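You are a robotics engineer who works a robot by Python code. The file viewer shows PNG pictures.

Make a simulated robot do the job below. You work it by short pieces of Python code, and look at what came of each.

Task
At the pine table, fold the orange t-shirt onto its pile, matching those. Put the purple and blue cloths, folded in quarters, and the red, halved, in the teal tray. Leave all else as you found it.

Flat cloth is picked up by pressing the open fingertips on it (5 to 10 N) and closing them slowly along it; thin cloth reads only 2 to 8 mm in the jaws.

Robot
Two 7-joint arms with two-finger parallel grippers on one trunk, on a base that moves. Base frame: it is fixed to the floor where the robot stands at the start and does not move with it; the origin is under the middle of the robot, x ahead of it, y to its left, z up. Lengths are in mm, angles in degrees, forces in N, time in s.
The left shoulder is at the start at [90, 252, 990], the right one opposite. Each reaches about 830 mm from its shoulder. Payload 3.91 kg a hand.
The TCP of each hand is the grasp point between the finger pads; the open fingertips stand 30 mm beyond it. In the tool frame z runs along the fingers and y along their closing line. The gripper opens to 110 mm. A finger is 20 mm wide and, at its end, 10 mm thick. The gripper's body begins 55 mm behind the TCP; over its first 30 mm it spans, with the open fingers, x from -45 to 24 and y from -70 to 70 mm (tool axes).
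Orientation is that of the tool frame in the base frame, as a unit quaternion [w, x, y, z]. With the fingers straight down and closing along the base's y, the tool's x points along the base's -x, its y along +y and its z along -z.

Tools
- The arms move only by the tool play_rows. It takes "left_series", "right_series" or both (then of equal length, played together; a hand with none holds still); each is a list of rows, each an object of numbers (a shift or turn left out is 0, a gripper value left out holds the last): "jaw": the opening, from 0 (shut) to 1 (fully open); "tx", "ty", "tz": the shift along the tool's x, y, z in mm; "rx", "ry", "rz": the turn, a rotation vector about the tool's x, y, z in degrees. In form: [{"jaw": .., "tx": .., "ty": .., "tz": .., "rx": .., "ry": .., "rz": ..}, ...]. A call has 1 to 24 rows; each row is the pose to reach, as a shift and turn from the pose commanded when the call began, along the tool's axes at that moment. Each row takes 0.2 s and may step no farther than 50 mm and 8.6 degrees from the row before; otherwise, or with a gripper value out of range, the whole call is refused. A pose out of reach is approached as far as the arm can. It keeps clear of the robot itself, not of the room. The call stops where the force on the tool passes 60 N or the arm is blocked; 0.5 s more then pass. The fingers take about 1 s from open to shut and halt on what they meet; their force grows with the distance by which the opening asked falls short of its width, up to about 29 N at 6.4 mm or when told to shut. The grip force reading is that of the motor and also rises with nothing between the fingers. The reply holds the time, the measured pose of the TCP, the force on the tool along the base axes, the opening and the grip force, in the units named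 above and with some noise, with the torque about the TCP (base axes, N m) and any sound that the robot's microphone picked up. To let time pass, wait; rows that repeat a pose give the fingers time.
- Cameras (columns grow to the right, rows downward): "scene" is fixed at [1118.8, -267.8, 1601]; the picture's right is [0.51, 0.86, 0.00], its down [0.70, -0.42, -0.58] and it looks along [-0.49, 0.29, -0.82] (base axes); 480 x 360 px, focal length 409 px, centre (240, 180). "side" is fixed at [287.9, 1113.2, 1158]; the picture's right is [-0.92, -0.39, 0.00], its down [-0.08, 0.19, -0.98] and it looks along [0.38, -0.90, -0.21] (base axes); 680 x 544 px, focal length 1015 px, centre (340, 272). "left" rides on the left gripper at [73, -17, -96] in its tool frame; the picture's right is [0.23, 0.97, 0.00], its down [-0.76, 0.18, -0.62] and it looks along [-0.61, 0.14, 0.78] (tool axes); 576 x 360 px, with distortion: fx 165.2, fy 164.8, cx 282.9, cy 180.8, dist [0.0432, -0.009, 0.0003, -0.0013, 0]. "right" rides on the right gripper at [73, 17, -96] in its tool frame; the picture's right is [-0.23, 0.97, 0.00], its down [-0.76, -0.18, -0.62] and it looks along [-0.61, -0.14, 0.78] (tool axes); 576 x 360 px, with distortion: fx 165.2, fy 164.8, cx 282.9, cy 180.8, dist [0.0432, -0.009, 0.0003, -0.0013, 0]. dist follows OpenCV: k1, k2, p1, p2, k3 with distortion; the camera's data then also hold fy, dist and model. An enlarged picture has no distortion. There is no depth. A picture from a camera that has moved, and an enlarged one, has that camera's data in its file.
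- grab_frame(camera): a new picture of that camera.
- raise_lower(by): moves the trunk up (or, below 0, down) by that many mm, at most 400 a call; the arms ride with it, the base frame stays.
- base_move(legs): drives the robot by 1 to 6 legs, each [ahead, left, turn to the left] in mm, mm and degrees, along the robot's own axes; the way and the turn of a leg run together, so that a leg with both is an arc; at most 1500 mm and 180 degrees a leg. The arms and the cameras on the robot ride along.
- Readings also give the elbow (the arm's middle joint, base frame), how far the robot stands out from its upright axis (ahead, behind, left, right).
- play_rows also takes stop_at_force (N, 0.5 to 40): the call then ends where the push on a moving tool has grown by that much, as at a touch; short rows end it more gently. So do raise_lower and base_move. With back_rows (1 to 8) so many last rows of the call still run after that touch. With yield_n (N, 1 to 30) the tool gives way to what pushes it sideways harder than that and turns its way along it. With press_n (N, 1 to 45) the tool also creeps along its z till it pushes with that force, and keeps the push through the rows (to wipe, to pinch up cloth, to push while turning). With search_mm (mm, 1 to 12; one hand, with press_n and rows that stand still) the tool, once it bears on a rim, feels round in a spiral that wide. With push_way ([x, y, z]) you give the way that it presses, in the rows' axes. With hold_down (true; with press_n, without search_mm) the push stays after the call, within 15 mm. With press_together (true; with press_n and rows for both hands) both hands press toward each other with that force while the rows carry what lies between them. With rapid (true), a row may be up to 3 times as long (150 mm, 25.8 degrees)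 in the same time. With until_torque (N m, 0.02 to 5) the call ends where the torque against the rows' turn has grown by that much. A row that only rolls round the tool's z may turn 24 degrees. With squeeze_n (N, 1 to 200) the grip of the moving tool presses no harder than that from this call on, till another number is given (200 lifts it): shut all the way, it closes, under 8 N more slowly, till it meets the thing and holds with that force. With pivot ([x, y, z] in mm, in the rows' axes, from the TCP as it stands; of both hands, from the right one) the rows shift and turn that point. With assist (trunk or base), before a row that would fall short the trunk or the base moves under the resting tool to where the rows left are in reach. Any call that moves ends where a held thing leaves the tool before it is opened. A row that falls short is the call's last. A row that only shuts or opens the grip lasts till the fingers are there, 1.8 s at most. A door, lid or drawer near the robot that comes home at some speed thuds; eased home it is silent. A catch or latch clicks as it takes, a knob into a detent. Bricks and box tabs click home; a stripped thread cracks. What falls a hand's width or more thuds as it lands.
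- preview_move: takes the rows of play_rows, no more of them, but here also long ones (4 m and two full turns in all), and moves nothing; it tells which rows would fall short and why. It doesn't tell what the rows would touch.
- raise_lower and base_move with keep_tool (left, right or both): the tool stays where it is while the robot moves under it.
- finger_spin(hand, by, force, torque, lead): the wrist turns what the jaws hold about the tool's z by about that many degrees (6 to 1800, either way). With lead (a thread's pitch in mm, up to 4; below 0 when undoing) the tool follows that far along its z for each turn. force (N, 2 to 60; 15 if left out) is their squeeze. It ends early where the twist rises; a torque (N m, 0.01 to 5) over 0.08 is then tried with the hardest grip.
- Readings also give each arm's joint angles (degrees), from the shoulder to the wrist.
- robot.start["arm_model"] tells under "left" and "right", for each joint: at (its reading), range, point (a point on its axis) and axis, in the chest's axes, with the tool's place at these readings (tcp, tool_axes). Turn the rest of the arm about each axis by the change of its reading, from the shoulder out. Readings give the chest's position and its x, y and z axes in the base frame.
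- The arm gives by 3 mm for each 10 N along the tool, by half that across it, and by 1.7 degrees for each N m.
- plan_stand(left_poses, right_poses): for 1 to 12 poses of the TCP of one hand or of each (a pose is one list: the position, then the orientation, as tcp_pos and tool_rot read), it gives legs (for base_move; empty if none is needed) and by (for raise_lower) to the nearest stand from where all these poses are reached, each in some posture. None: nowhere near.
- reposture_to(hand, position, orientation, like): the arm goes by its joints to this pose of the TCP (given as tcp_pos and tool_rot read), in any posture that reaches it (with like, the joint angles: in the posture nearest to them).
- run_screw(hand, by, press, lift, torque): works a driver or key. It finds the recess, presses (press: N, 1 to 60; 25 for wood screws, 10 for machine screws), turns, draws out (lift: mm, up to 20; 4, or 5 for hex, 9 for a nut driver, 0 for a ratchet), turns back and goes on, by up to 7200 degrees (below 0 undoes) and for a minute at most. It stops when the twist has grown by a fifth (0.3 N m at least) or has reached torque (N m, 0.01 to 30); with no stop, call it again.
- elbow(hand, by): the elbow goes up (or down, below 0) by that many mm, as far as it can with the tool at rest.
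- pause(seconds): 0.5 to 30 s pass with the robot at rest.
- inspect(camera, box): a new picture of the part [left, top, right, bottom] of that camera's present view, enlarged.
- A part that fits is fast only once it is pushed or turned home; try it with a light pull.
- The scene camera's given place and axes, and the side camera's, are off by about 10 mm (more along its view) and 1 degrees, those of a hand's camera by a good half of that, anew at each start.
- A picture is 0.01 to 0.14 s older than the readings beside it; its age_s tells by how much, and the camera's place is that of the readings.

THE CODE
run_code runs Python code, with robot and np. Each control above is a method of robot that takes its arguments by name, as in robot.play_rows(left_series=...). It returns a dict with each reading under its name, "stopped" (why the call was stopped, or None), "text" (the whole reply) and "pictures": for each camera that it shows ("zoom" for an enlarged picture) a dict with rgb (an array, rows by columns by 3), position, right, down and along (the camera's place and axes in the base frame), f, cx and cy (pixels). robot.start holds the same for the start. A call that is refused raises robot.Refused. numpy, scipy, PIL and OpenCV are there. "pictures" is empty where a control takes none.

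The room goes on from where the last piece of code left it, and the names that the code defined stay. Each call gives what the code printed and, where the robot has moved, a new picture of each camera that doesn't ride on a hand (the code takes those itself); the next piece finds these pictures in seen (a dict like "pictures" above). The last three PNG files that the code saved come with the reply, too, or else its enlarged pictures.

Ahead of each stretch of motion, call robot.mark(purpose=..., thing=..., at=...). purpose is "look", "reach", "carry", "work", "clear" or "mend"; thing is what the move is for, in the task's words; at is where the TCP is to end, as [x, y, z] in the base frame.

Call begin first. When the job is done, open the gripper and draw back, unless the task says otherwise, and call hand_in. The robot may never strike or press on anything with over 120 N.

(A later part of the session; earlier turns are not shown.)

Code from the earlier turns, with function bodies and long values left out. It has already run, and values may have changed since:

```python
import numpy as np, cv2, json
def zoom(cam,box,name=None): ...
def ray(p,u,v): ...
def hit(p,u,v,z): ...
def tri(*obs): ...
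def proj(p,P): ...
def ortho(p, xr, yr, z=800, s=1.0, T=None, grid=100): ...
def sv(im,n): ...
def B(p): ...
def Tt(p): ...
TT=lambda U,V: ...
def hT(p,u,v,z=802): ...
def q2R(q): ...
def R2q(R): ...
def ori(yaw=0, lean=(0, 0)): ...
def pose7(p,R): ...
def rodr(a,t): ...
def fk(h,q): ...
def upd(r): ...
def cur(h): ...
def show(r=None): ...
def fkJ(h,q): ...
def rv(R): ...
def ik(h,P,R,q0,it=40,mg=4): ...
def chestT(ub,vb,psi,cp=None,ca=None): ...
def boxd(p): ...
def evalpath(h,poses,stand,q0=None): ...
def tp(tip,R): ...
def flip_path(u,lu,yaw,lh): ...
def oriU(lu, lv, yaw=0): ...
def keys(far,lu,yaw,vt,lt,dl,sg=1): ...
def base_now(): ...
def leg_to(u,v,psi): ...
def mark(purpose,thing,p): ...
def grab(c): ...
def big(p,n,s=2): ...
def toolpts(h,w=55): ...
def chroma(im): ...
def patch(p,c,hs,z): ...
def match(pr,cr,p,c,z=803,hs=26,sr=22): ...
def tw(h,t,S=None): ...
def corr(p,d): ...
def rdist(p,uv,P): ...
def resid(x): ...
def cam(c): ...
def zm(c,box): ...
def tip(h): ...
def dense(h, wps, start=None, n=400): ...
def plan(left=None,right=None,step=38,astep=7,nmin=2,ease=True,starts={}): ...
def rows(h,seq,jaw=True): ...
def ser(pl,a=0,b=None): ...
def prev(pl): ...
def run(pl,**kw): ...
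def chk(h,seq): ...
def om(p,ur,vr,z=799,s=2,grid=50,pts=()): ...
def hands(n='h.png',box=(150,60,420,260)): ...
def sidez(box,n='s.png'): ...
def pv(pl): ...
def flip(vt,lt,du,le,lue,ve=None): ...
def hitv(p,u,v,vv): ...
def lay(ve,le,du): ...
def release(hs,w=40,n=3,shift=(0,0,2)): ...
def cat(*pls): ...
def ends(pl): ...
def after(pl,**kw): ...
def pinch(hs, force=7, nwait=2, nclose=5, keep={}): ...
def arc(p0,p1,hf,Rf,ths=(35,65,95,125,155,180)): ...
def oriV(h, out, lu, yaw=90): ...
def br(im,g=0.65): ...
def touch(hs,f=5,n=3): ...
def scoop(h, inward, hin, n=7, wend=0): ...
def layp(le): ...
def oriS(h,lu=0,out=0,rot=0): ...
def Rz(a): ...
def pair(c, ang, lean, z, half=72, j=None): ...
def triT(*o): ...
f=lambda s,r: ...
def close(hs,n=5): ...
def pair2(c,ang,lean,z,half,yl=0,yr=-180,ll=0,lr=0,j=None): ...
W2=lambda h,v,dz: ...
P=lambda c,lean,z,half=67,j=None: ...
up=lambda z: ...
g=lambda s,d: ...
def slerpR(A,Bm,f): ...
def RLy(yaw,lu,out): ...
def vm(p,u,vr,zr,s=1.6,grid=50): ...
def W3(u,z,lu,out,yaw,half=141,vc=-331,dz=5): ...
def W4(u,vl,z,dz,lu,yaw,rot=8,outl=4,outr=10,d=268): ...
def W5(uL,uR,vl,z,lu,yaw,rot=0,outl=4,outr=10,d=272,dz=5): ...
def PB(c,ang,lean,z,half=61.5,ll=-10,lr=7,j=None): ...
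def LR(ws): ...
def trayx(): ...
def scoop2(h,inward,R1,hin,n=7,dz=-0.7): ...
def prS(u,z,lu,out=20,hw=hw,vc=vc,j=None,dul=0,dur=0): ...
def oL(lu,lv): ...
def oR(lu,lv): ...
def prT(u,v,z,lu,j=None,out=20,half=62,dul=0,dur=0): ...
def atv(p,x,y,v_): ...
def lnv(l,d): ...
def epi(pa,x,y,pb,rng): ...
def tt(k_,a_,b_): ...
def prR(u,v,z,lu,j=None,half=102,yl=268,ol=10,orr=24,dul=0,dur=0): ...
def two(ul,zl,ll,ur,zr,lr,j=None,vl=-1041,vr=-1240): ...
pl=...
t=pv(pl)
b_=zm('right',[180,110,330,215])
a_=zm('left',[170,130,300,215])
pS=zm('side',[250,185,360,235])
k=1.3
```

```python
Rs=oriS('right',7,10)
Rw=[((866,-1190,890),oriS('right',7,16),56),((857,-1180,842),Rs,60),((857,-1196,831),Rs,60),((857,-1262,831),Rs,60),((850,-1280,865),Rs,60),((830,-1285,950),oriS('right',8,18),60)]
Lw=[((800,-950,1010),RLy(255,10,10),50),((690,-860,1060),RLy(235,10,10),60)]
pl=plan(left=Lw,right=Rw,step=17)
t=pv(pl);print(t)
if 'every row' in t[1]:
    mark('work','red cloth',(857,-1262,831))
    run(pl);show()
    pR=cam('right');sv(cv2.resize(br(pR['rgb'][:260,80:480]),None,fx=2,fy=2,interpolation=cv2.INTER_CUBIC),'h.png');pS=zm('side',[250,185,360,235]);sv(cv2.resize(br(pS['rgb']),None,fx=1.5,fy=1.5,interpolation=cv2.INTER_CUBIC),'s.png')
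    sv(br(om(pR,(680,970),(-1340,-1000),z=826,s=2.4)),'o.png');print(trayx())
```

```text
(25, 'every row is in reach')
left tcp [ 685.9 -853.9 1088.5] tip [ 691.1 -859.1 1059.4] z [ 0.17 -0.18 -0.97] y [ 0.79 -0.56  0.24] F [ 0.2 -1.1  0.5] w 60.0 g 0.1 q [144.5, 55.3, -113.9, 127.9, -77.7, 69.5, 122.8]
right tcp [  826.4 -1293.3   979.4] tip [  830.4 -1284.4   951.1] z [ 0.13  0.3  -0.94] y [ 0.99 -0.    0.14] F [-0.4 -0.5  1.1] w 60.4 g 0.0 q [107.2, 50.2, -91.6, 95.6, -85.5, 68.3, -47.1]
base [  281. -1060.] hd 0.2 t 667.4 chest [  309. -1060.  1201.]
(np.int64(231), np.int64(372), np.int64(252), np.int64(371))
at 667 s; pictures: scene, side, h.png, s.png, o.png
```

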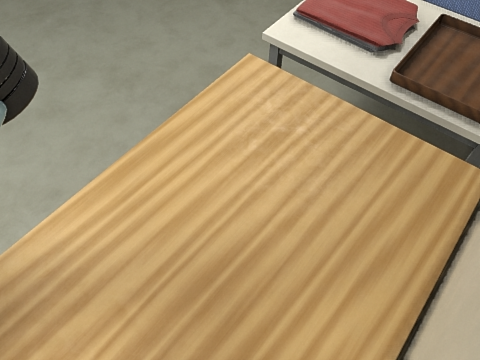

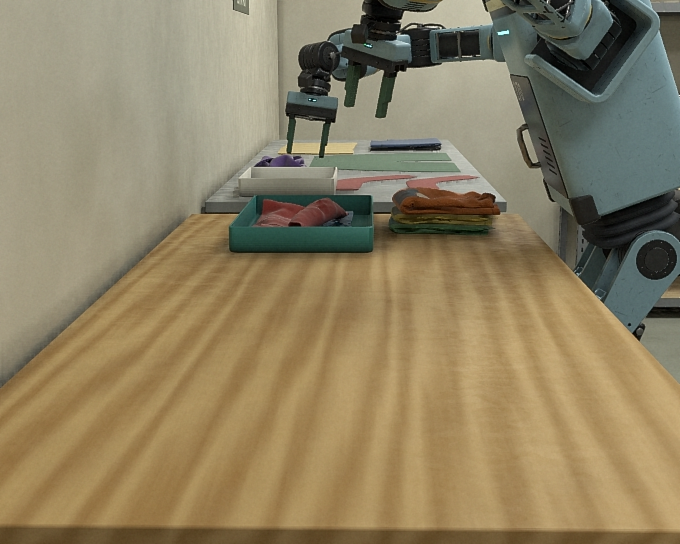

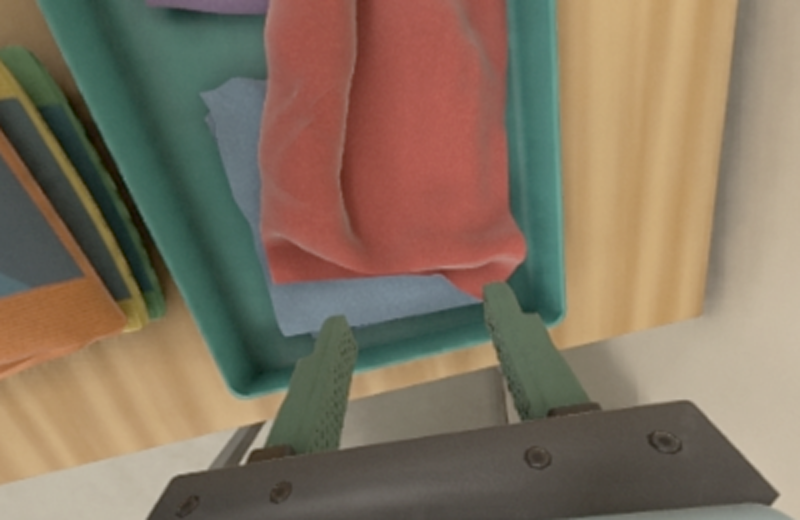

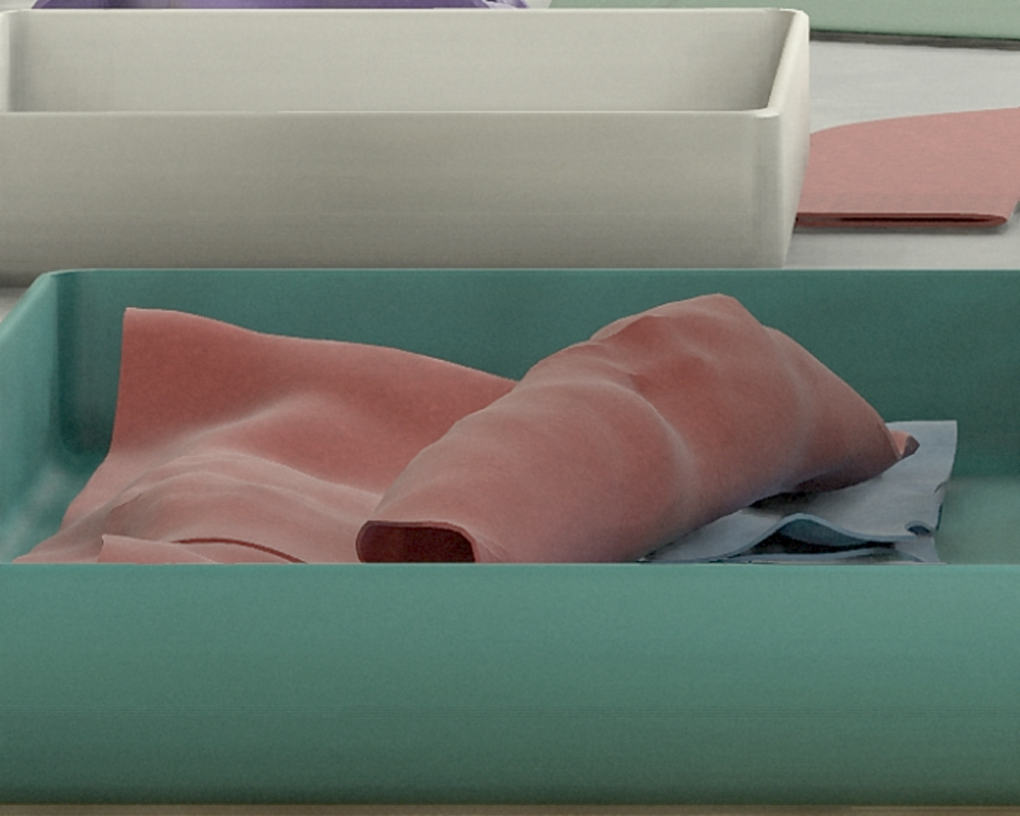

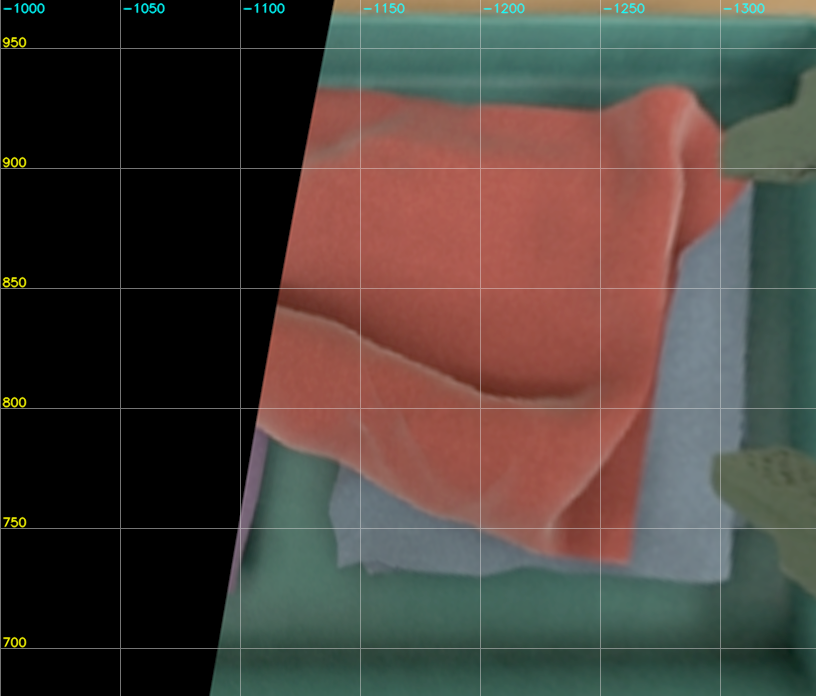

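```python
pL=cam('left');pR=cam('right');big(pL,'l.png',2);big(pR,'r.png',2);pS=zm('side',[235,175,375,255]);sv(cv2.resize(br(pS['rgb']),None,fx=1.5,fy=1.5,interpolation=cv2.INTER_CUBIC),'s.png')
```

```text
at 667 s; pictures: l.png, r.png, s.png
```

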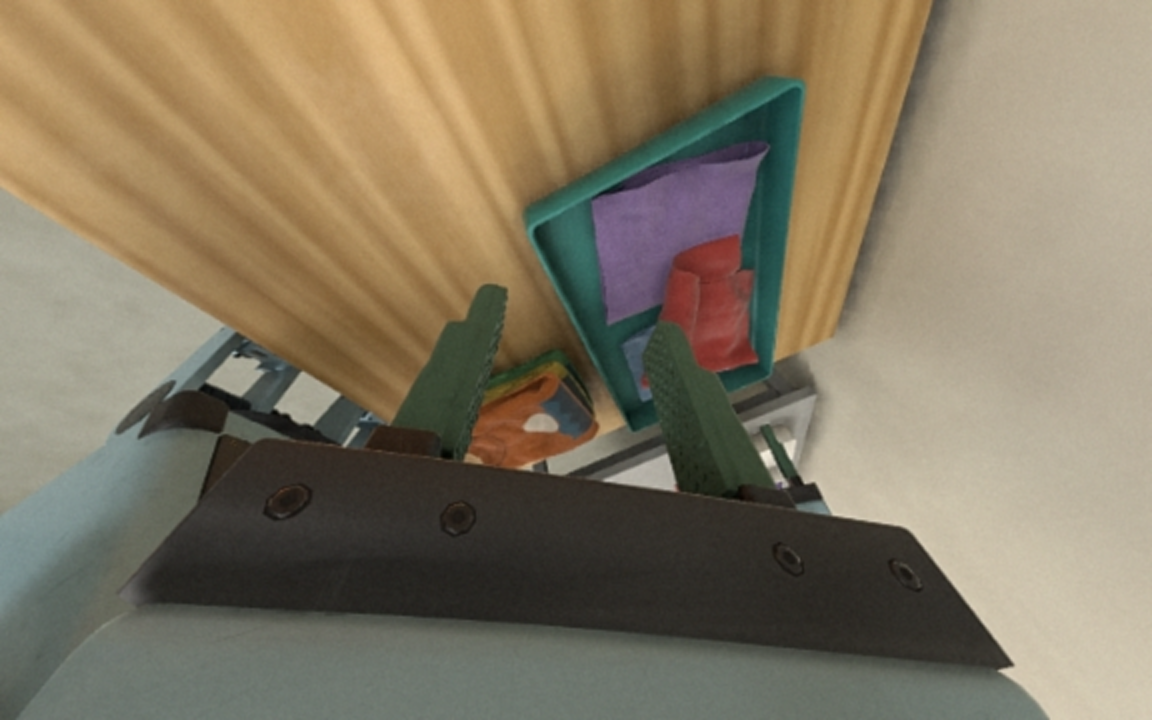

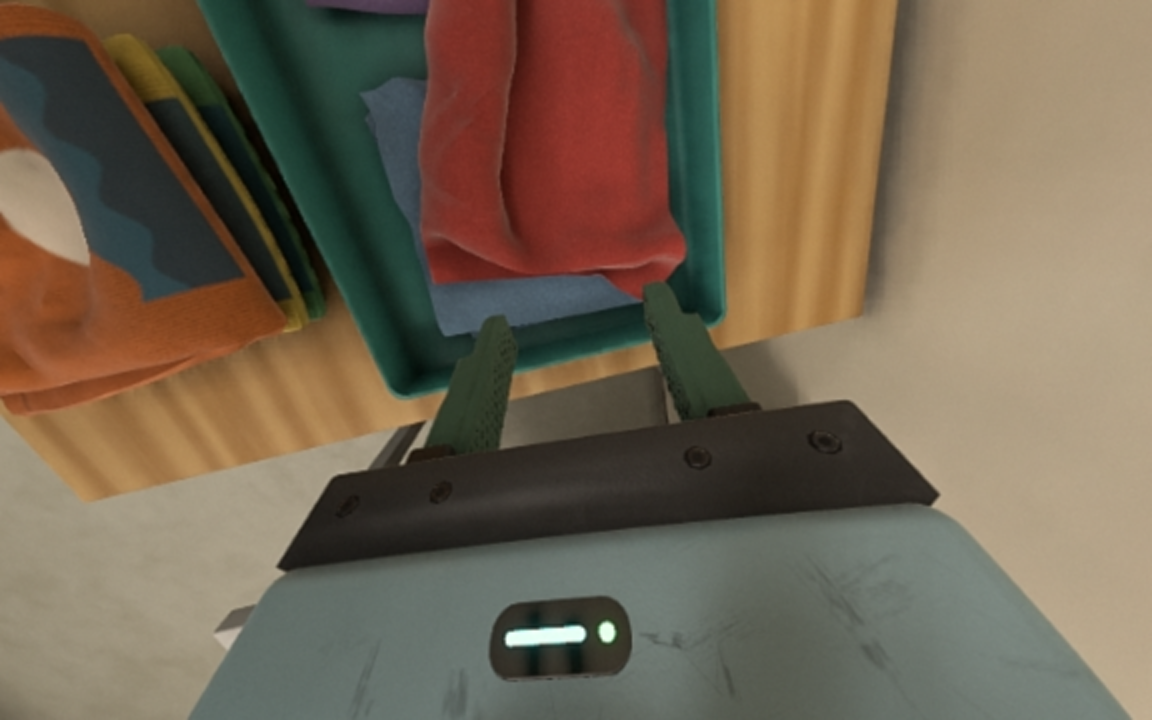

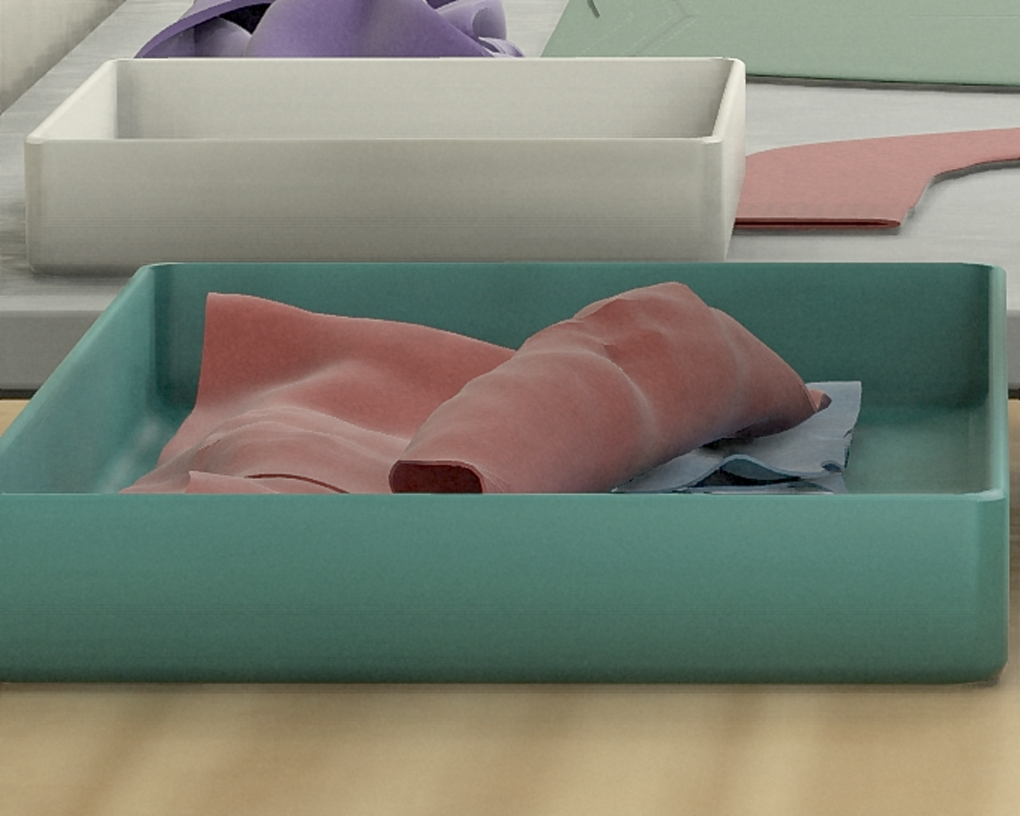

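```python
a_=zm('left',[320,100,400,195]);b_=zm('right',[270,85,370,165])
sv(cv2.resize(br(a_['rgb']),None,fx=2,fy=2,interpolation=cv2.INTER_CUBIC),'l.png');sv(cv2.resize(br(b_['rgb']),None,fx=2,fy=2,interpolation=cv2.INTER_CUBIC),'r.png')
pL=zm('left',[280,50,410,220]);sv(br(om(pL,(680,970),(-1340,-900),z=818,s=2.2)),'o.png')
```

```text
at 667 s; pictures: l.png, r.png, o.png
```

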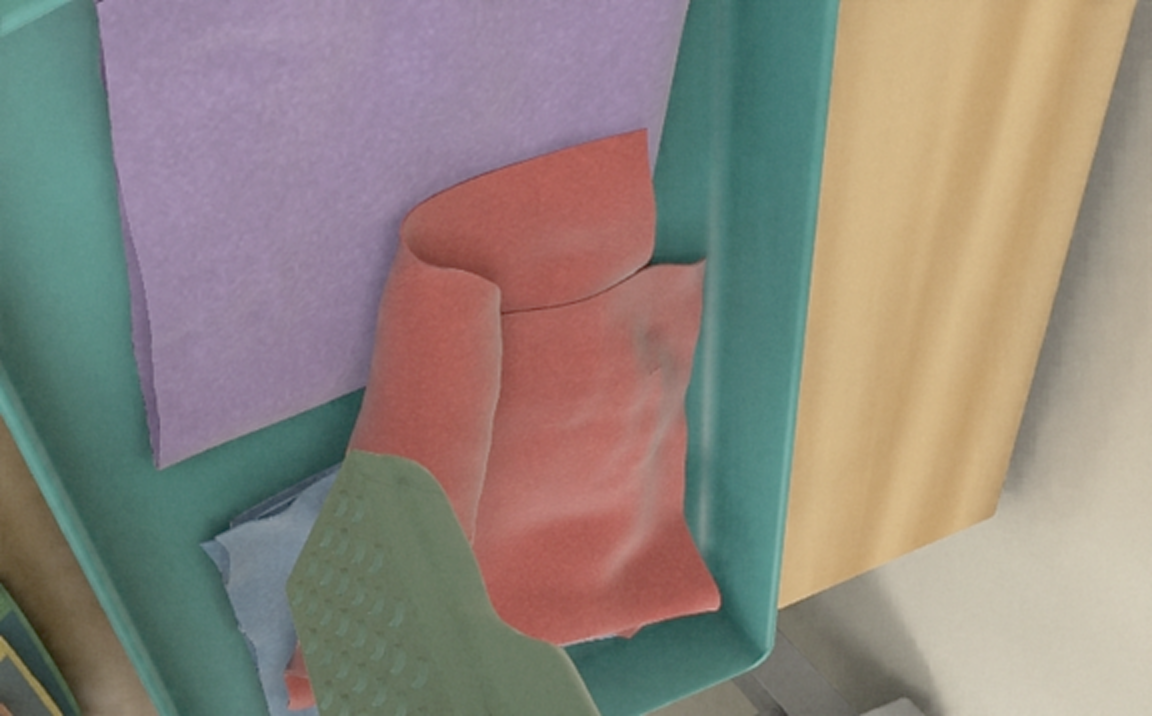

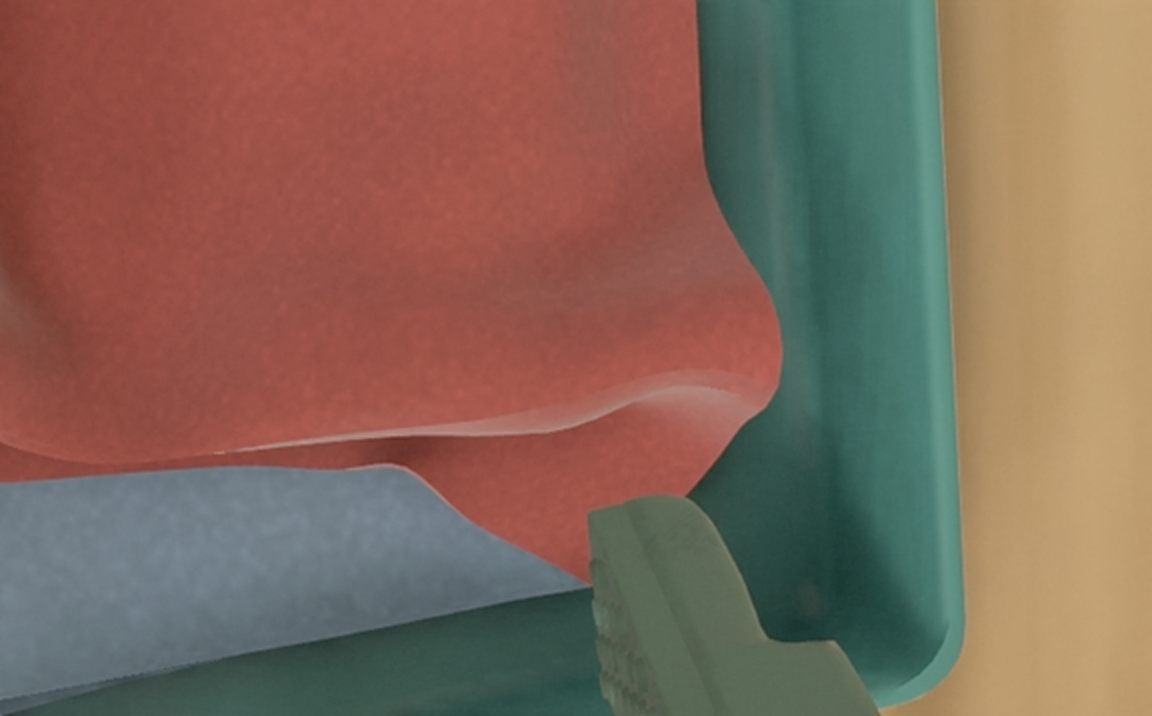

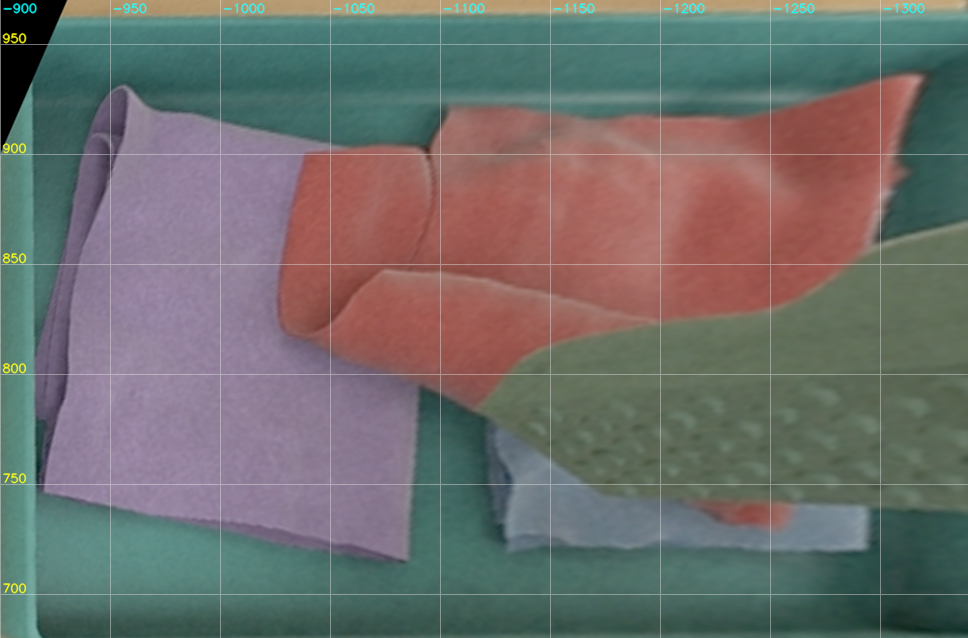

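```python
Rg=oriS('left',9,12)
pl=plan(left=[((790,-980,1010),RLy(165,10,12),44),((885,-1095,915),RLy(100,9,12),34),((903,-1110,872),Rg,30)],step=38,astep=8.2)
t=pv(after(pl,left=[((910,-1118,806),Rg,30)]));print(t)
if 'every row' in t[1]:
    mark('mend','red cloth',(910,-1118,806))
    run(pl);show()
    a_=zm('left',[200,70,380,230]);pS=zm('side',[235,175,335,245]);b_=cam('right')
    sv(cv2.resize(br(a_['rgb']),None,fx=2,fy=2,interpolation=cv2.INTER_CUBIC),'l.png');sv(br(pS['rgb']),'s.png')
    sv(br(om(a_,(830,970),(-1200,-1040),z=820,s=5,grid=20)),'o.png')
```

```text
(22, 'every row is in reach')
left tcp [  895.6 -1104.    899.7] tip [  900.  -1110.2   870.7] z [ 0.15 -0.21 -0.97] y [-0.99  0.01 -0.15] F [ 0.1 -1.   0.6] w 30.2 g 0.0 q [105.3, -2.8, -104.8, 48.4, -83.1, 61.0, -40.8]
right tcp [  825.9 -1292.9   979.3] tip [  829.9 -1284.    951. ] z [ 0.13  0.3  -0.94] y [ 0.99 -0.    0.14] F [-0.8 -0.8  0.9] w 60.4 g 0.1 q [107.4, 50.3, -91.5, 95.7, -85.5, 68.4, -47.0]
base [  281. -1059.] hd 0.2 t 671.7 chest [  309. -1060.  1200.]
at 672 s; pictures: scene, side, l.png, s.png, o.png
```

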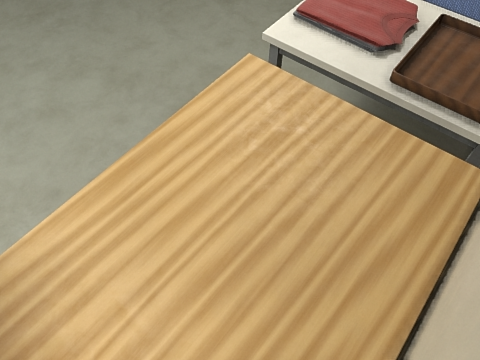

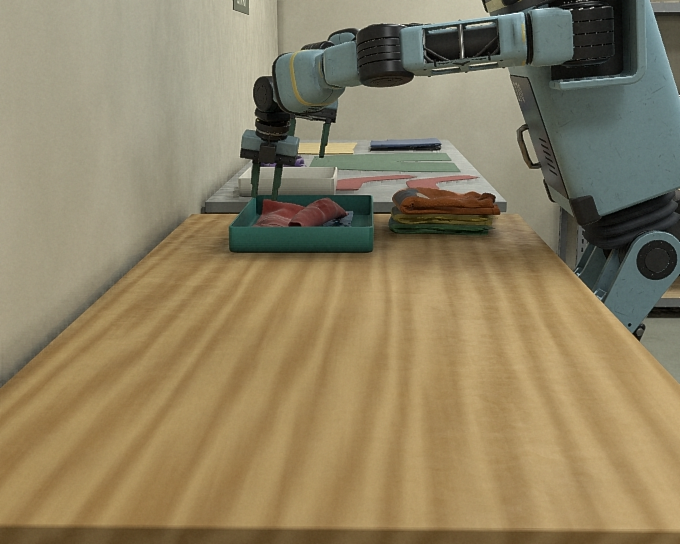

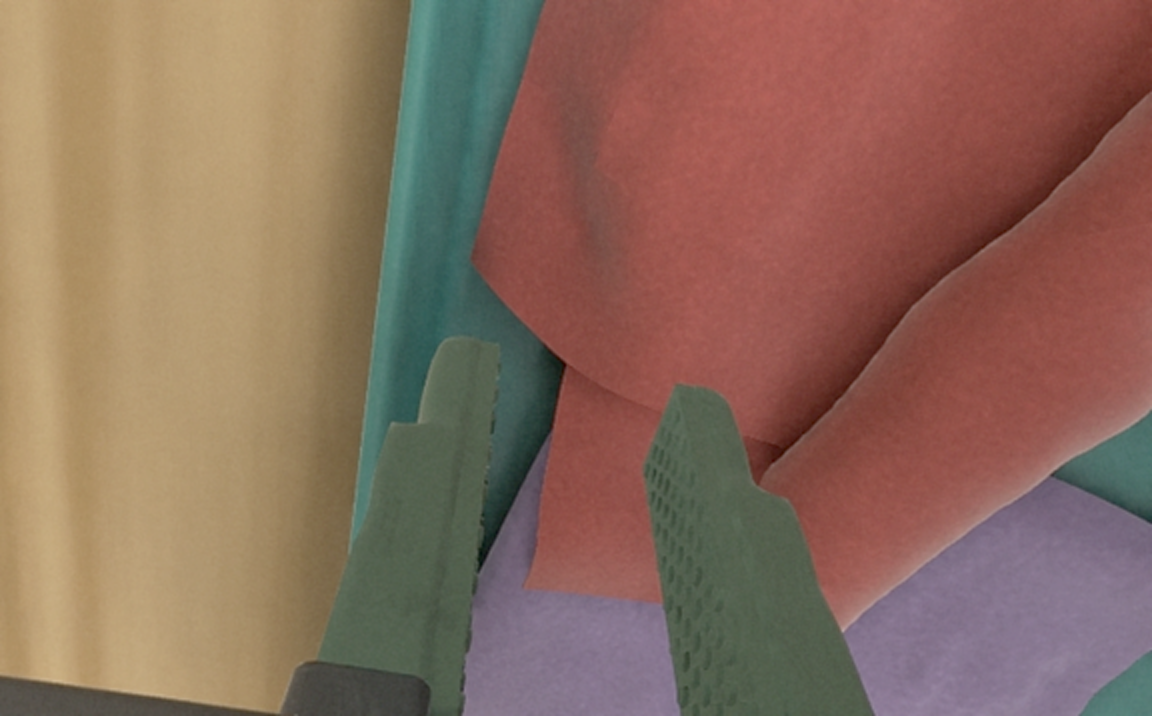

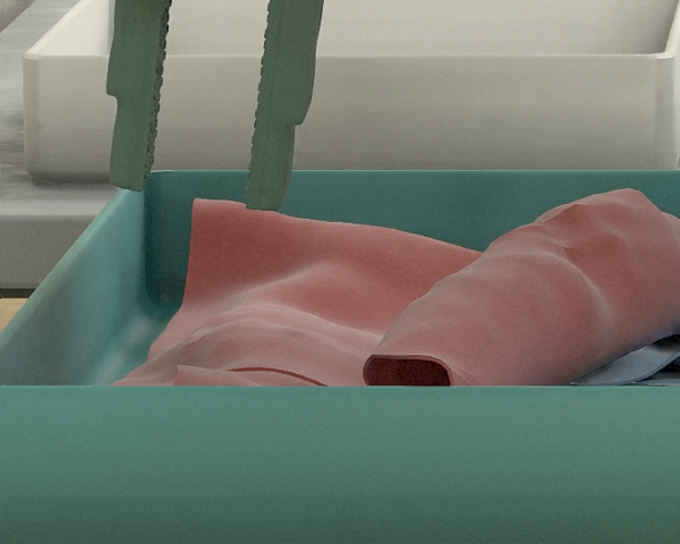

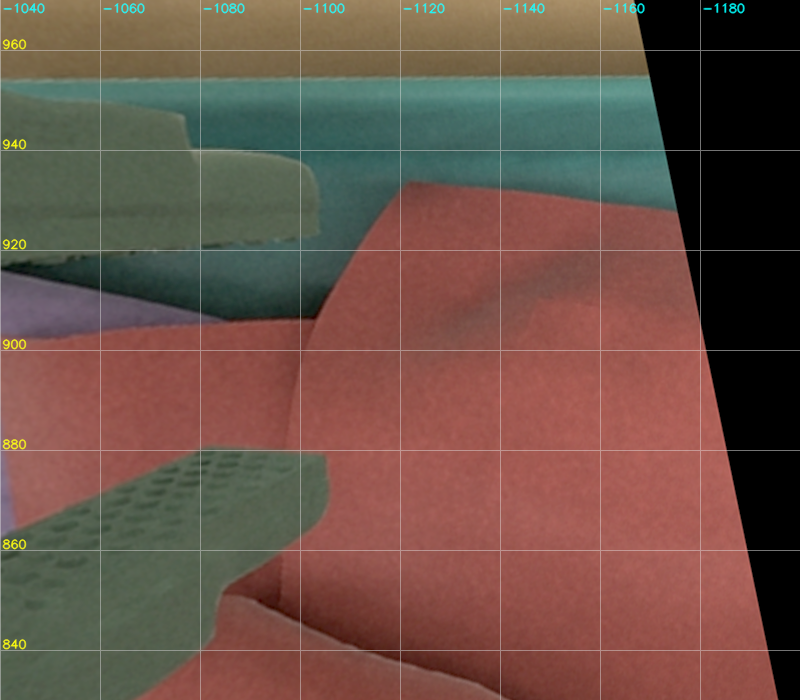

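```python
a0,b0=proj(pL,B([921,-1103,818])[None])
print(triT((pL,float(a0[0]),float(b0[0])),(a_,472/2,260/2)))
a0,b0=proj(pL,B([902,-1095,818])[None])
print(triT((pL,float(a0[0]),float(b0[0])),(a_,566/2,364/2)), 'rim',hT(a_,385/2,250/2,850),hT(a_,402/2,250/2,850))
for lu,lv in((4,-3),(8,-3),(12,-3),(16,-3)):
    Rg=ori(180,(lu,lv));t=pv(plan(left=[((918,-1118,850),Rg,46),((922,-1120,803),Rg,46),((922,-1143,803),Rg,0)]));print(lu,lv,t[1][:150])
```

```text
(array([  934., -1119.,   801.]), [2.2, 2.2])
(array([  906., -1101.,   812.]), [0.3, 0.3]) rim [  945. -1125.   850.] [  942. -1126.   850.]
4 -3 left hand would fall short: row 10, 11, 12, 13, 14, 15, 16, 17, 18 (row 10: the arm would meet the robot's body; short by 2.0 mm and 4.0 degrees; no c
8 -3 left hand would fall short: row 13, 14, 15, 16, 17, 18 (row 13: the arm would meet the robot's body; short by 2.0 mm and 7.0 degrees; the last pose is
12 -3 left hand would fall short: row 15, 16, 17, 18 (row 15: the arm would meet the robot's body; short by 15.0 mm and 1.0 degrees; the last pose is in rea
16 -3 left hand would fall short: row 15, 16, 17 (row 15: the arm would meet the robot's body; short by 4.0 mm and 0.0 degrees; the last pose is in reach wi
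at 672 s; pictures: scene, side
```

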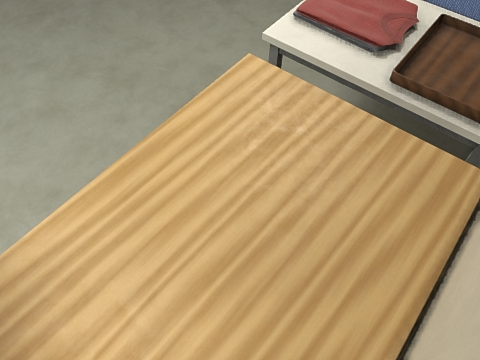

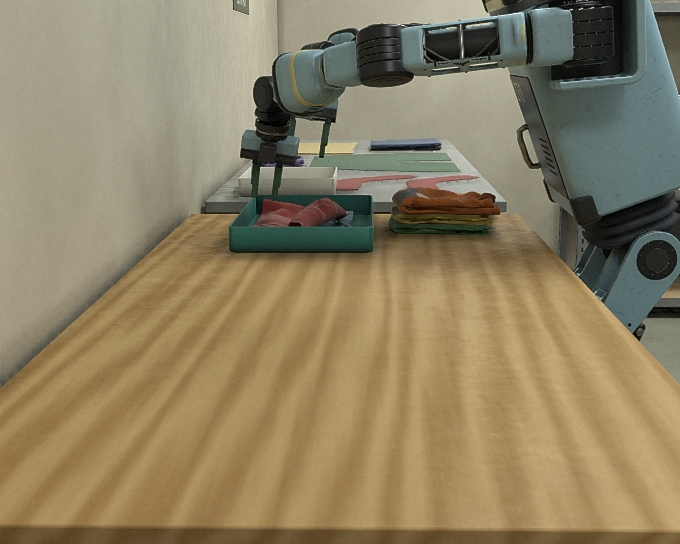

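```python
Rg=ori(-180,(3,-2.5))
Lw=[((870,-1020,930),oriS('left',6,25),32),((770,-900,1030),oriS('left',0,70),32)]
Rw=[((860,-1240,945),ori(-125,(6,10)),54),((920,-1121,868),Rg,46)]
pl=plan(left=Lw,right=Rw,step=34,astep=7.5)
t=pv(after(pl,left=[Lw[-1]],right=[((922,-1120,809),Rg,46),((922,-1143,809),Rg,0)]));print(t)
if 'every row' in t[1]:
    mark('mend','red cloth',(922,-1120,811))
    run(pl);show()
    b_=zm('right',[200,70,380,230]);pS=zm('side',[235,175,335,245]);aL=cam('left')
    sv(cv2.resize(br(b_['rgb']),None,fx=2,fy=2,interpolation=cv2.INTER_CUBIC),'r.png');sv(br(pS['rgb']),'s.png')
    sv(br(om(b_,(850,970),(-1200,-1040),z=812,s=5,grid=20)),'o.png')
```

```text
(19, 'every row is in reach')
left tcp [ 770.1 -872.2 1040.7] tip [ 770.3 -900.4 1030.4] z [ 0.01 -0.94 -0.34] y [-1.   -0.01  0.  ] F [ 0.3 -1.   1.1] w 33.2 g 0.0 q [85.1, 59.5, -71.4, 98.0, -36.2, 55.2, -77.5]
right tcp [  918.2 -1119.4   897.8] tip [  919.7 -1120.5   867.9] z [ 0.05 -0.04 -1.  ] y [-0.   -1.    0.04] F [-0.2 -0.6  0. ] w 45.4 g 0.1 q [102.7, 0.2, -98.3, 39.4, -92.0, 78.0, 40.7]
base [  281. -1060.] hd 0.2 t 675.1 chest [  309. -1061.  1201.]
at 675 s; pictures: scene, side, r.png, s.png, o.png
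```

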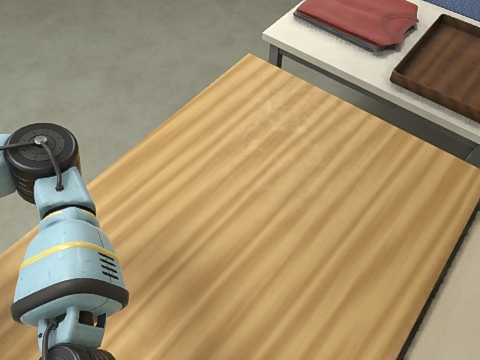

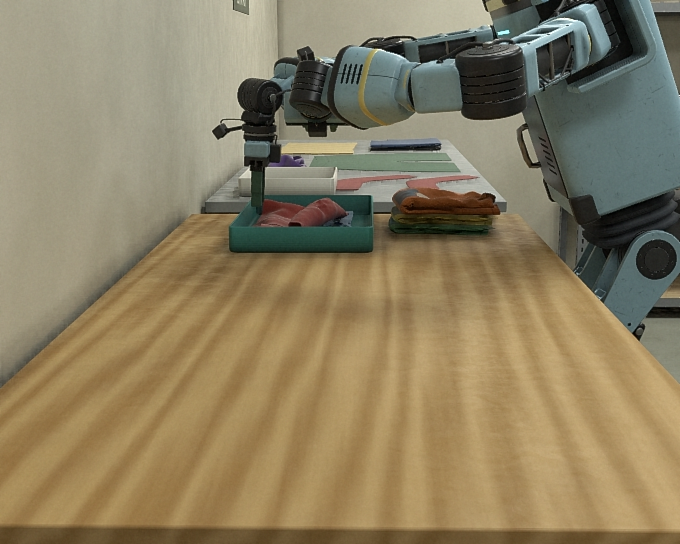

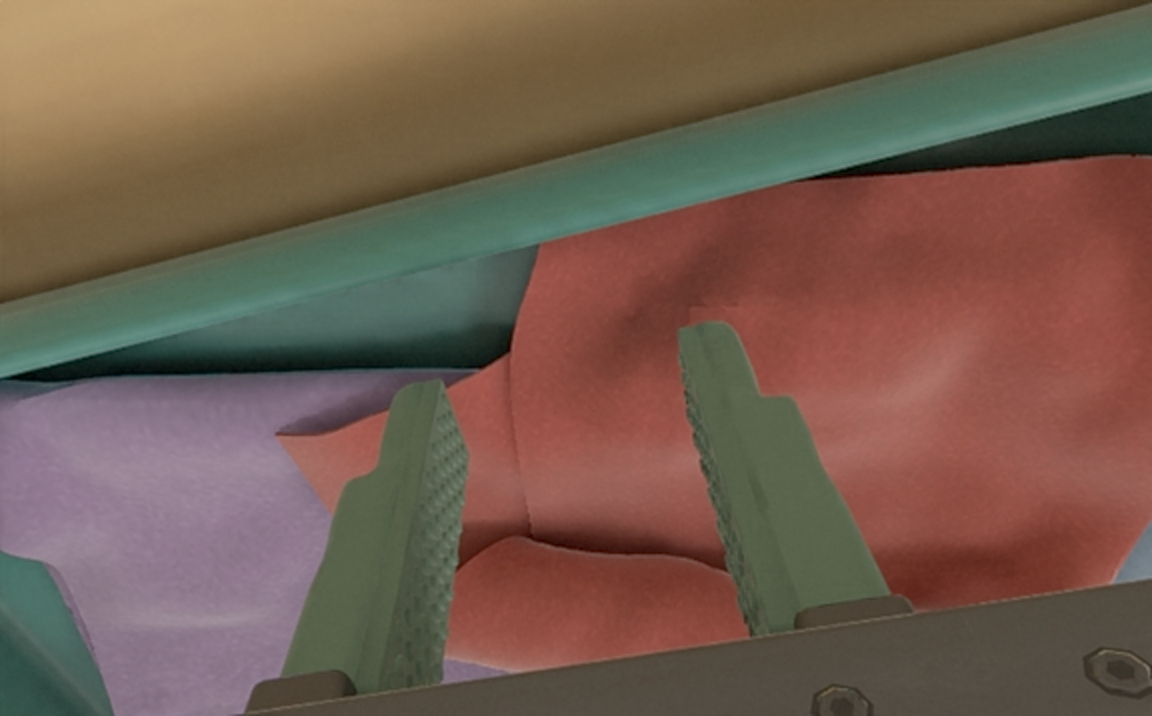

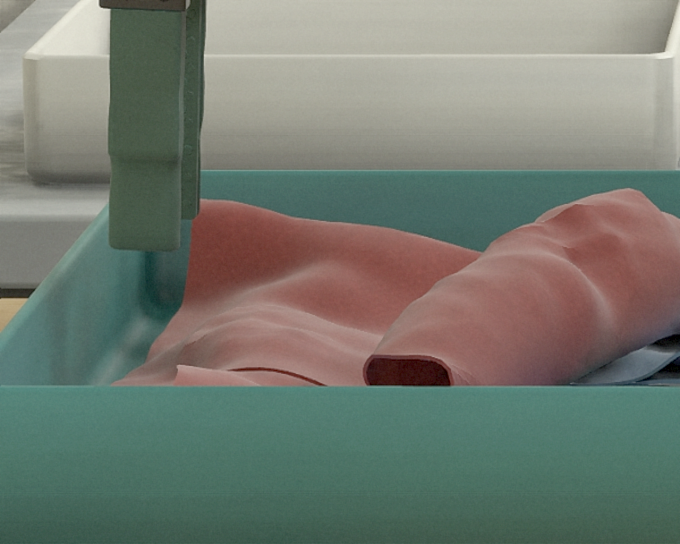

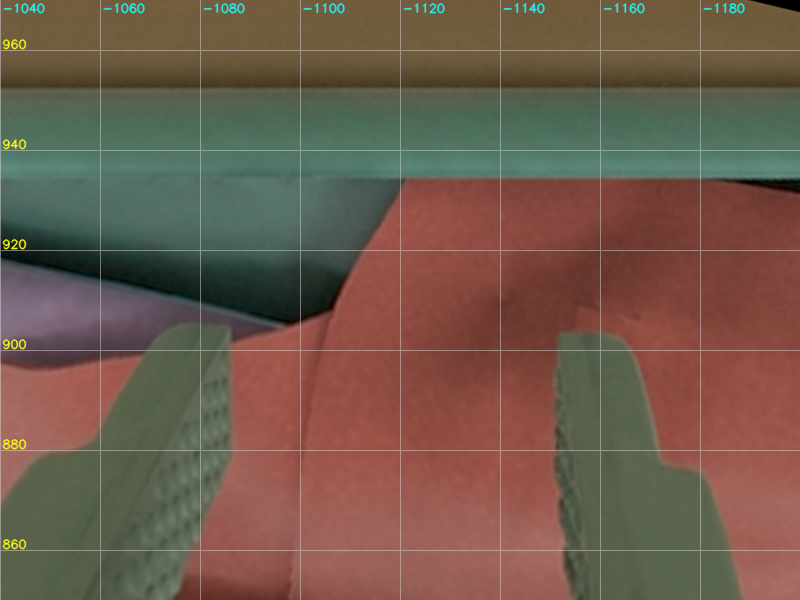

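```python
run(plan(right=[((927,-1124,850),Rg,46),((929,-1125,820),Rg,46)],step=14,ease=False))
r=upd(robot.play_rows(right_series=[{'tz':t} for t in(4,8,12,15)],stop_at_force=2.5));show(r)
b_=zm('right',[220,100,360,220]);sv(cv2.resize(br(b_['rgb']),None,fx=2,fy=2,interpolation=cv2.INTER_CUBIC),'r.png')
```

```text
STOPPED: stopped in row 4 (right hand): the force on the tool changed by as much as was asked; the commanded pose now lies on the row's line, as far along as the tool got
left tcp [ 770.1 -872.2 1040.6] tip [ 770.2 -900.4 1030.3] z [ 0.   -0.94 -0.34] y [-1. -0.  0.] F [-0.  -0.6  1.4] w 33.2 g 0.0 q [85.1, 59.5, -71.4, 97.9, -36.3, 55.2, -77.4]
right tcp [  928.1 -1124.2   844.5] tip [  929.8 -1125.6   814.6] z [ 0.06 -0.04 -1.  ] y [ 0.01 -1.    0.04] F [-0.3 -1.1  0.3] w 45.2 g 0.0 q [96.3, -9.5, -97.7, 17.1, -92.9, 73.7, 28.3]
base [  281. -1060.] hd 0.2 t 677.4 chest [  309. -1061.  1201.]
at 677 s; pictures: scene, side, r.png
```

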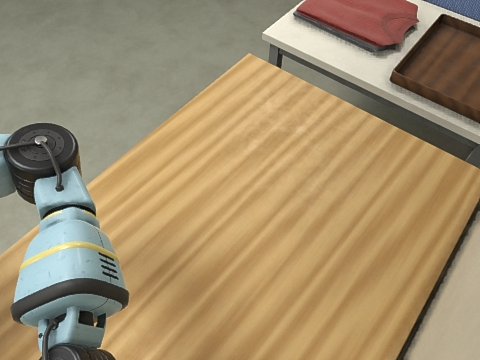

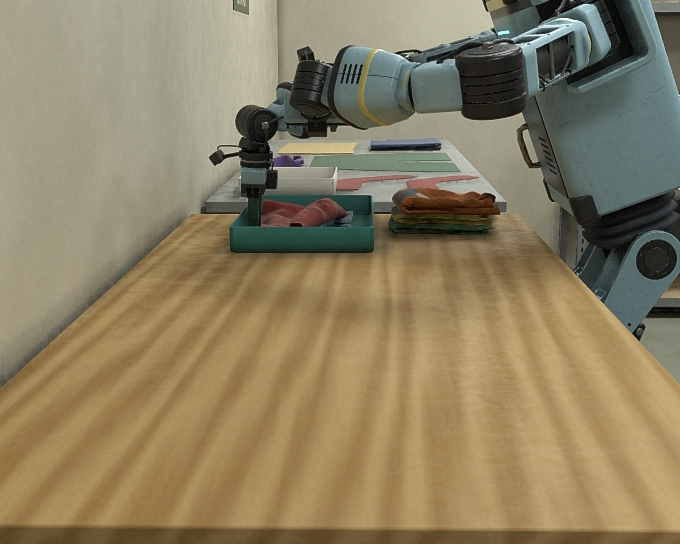

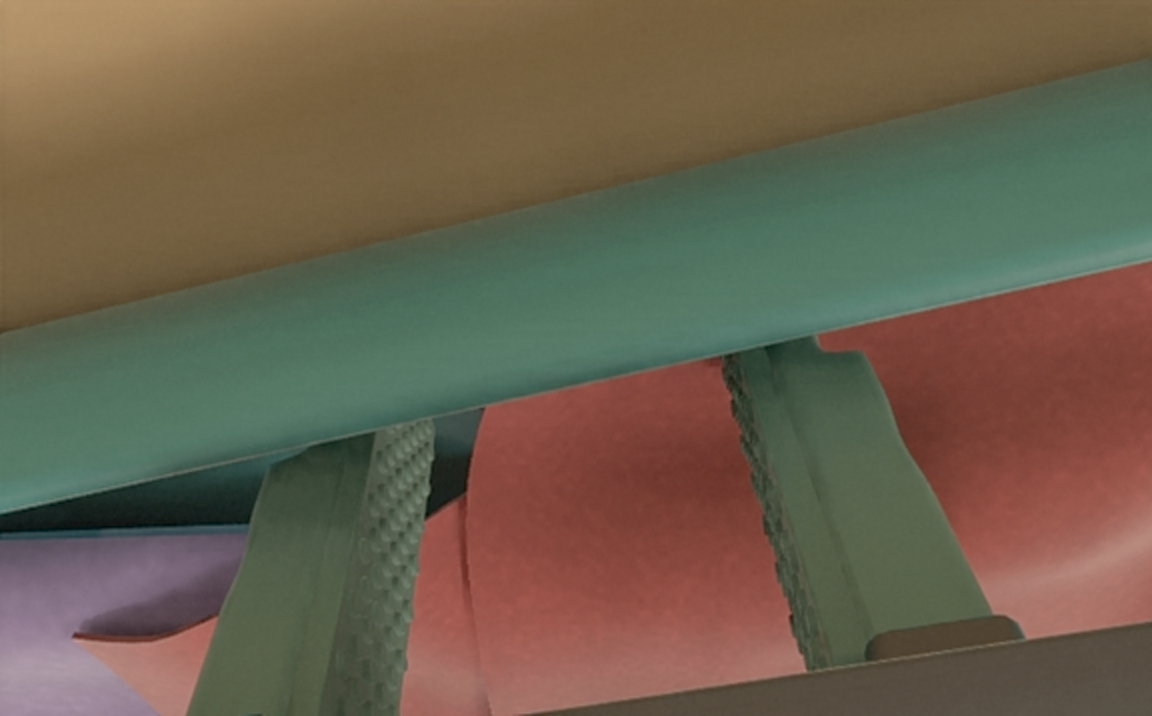

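```python
print(trayx())
r=pinch(['right'],3,nwait=2,nclose=8,keep={'right':(0,-1,0)})
print(trayx())
b_=zm('right',[220,100,360,220]);sv(cv2.resize(br(b_['rgb']),None,fx=2,fy=2,interpolation=cv2.INTER_CUBIC),'r.png');pS=zm('side',[225,175,325,245]);sv(br(pS['rgb']),'s.png');big(cam('left'),'l.png',2)
```

```text
(np.int64(232), np.int64(372), np.int64(276), np.int64(372))
left tcp [ 770.  -872.1 1040.6] tip [ 770.1 -900.2 1030.3] z [ 0.   -0.94 -0.34] y [-1. -0.  0.] F [ 0.4 -1.   1.4] w 33.2 g 0.0 q [85.1, 59.5, -71.4, 97.9, -36.3, 55.2, -77.5]
right tcp [  927.9 -1144.    844. ] tip [  929.5 -1145.4   814.1] z [ 0.05 -0.05 -1.  ] y [ 0.   -1.    0.05] F [-0.2  0.1  3.4] w 1.8 g 28.5 q [97.0, -3.3, -98.3, 26.7, -93.5, 73.7, 32.0]
base [  281. -1060.] hd 0.2 t 680.0 chest [  309. -1061.  1201.]
(np.int64(231), np.int64(370), np.int64(263), np.int64(373))
at 680 s; pictures: scene, side, r.png, s.png, l.png
```

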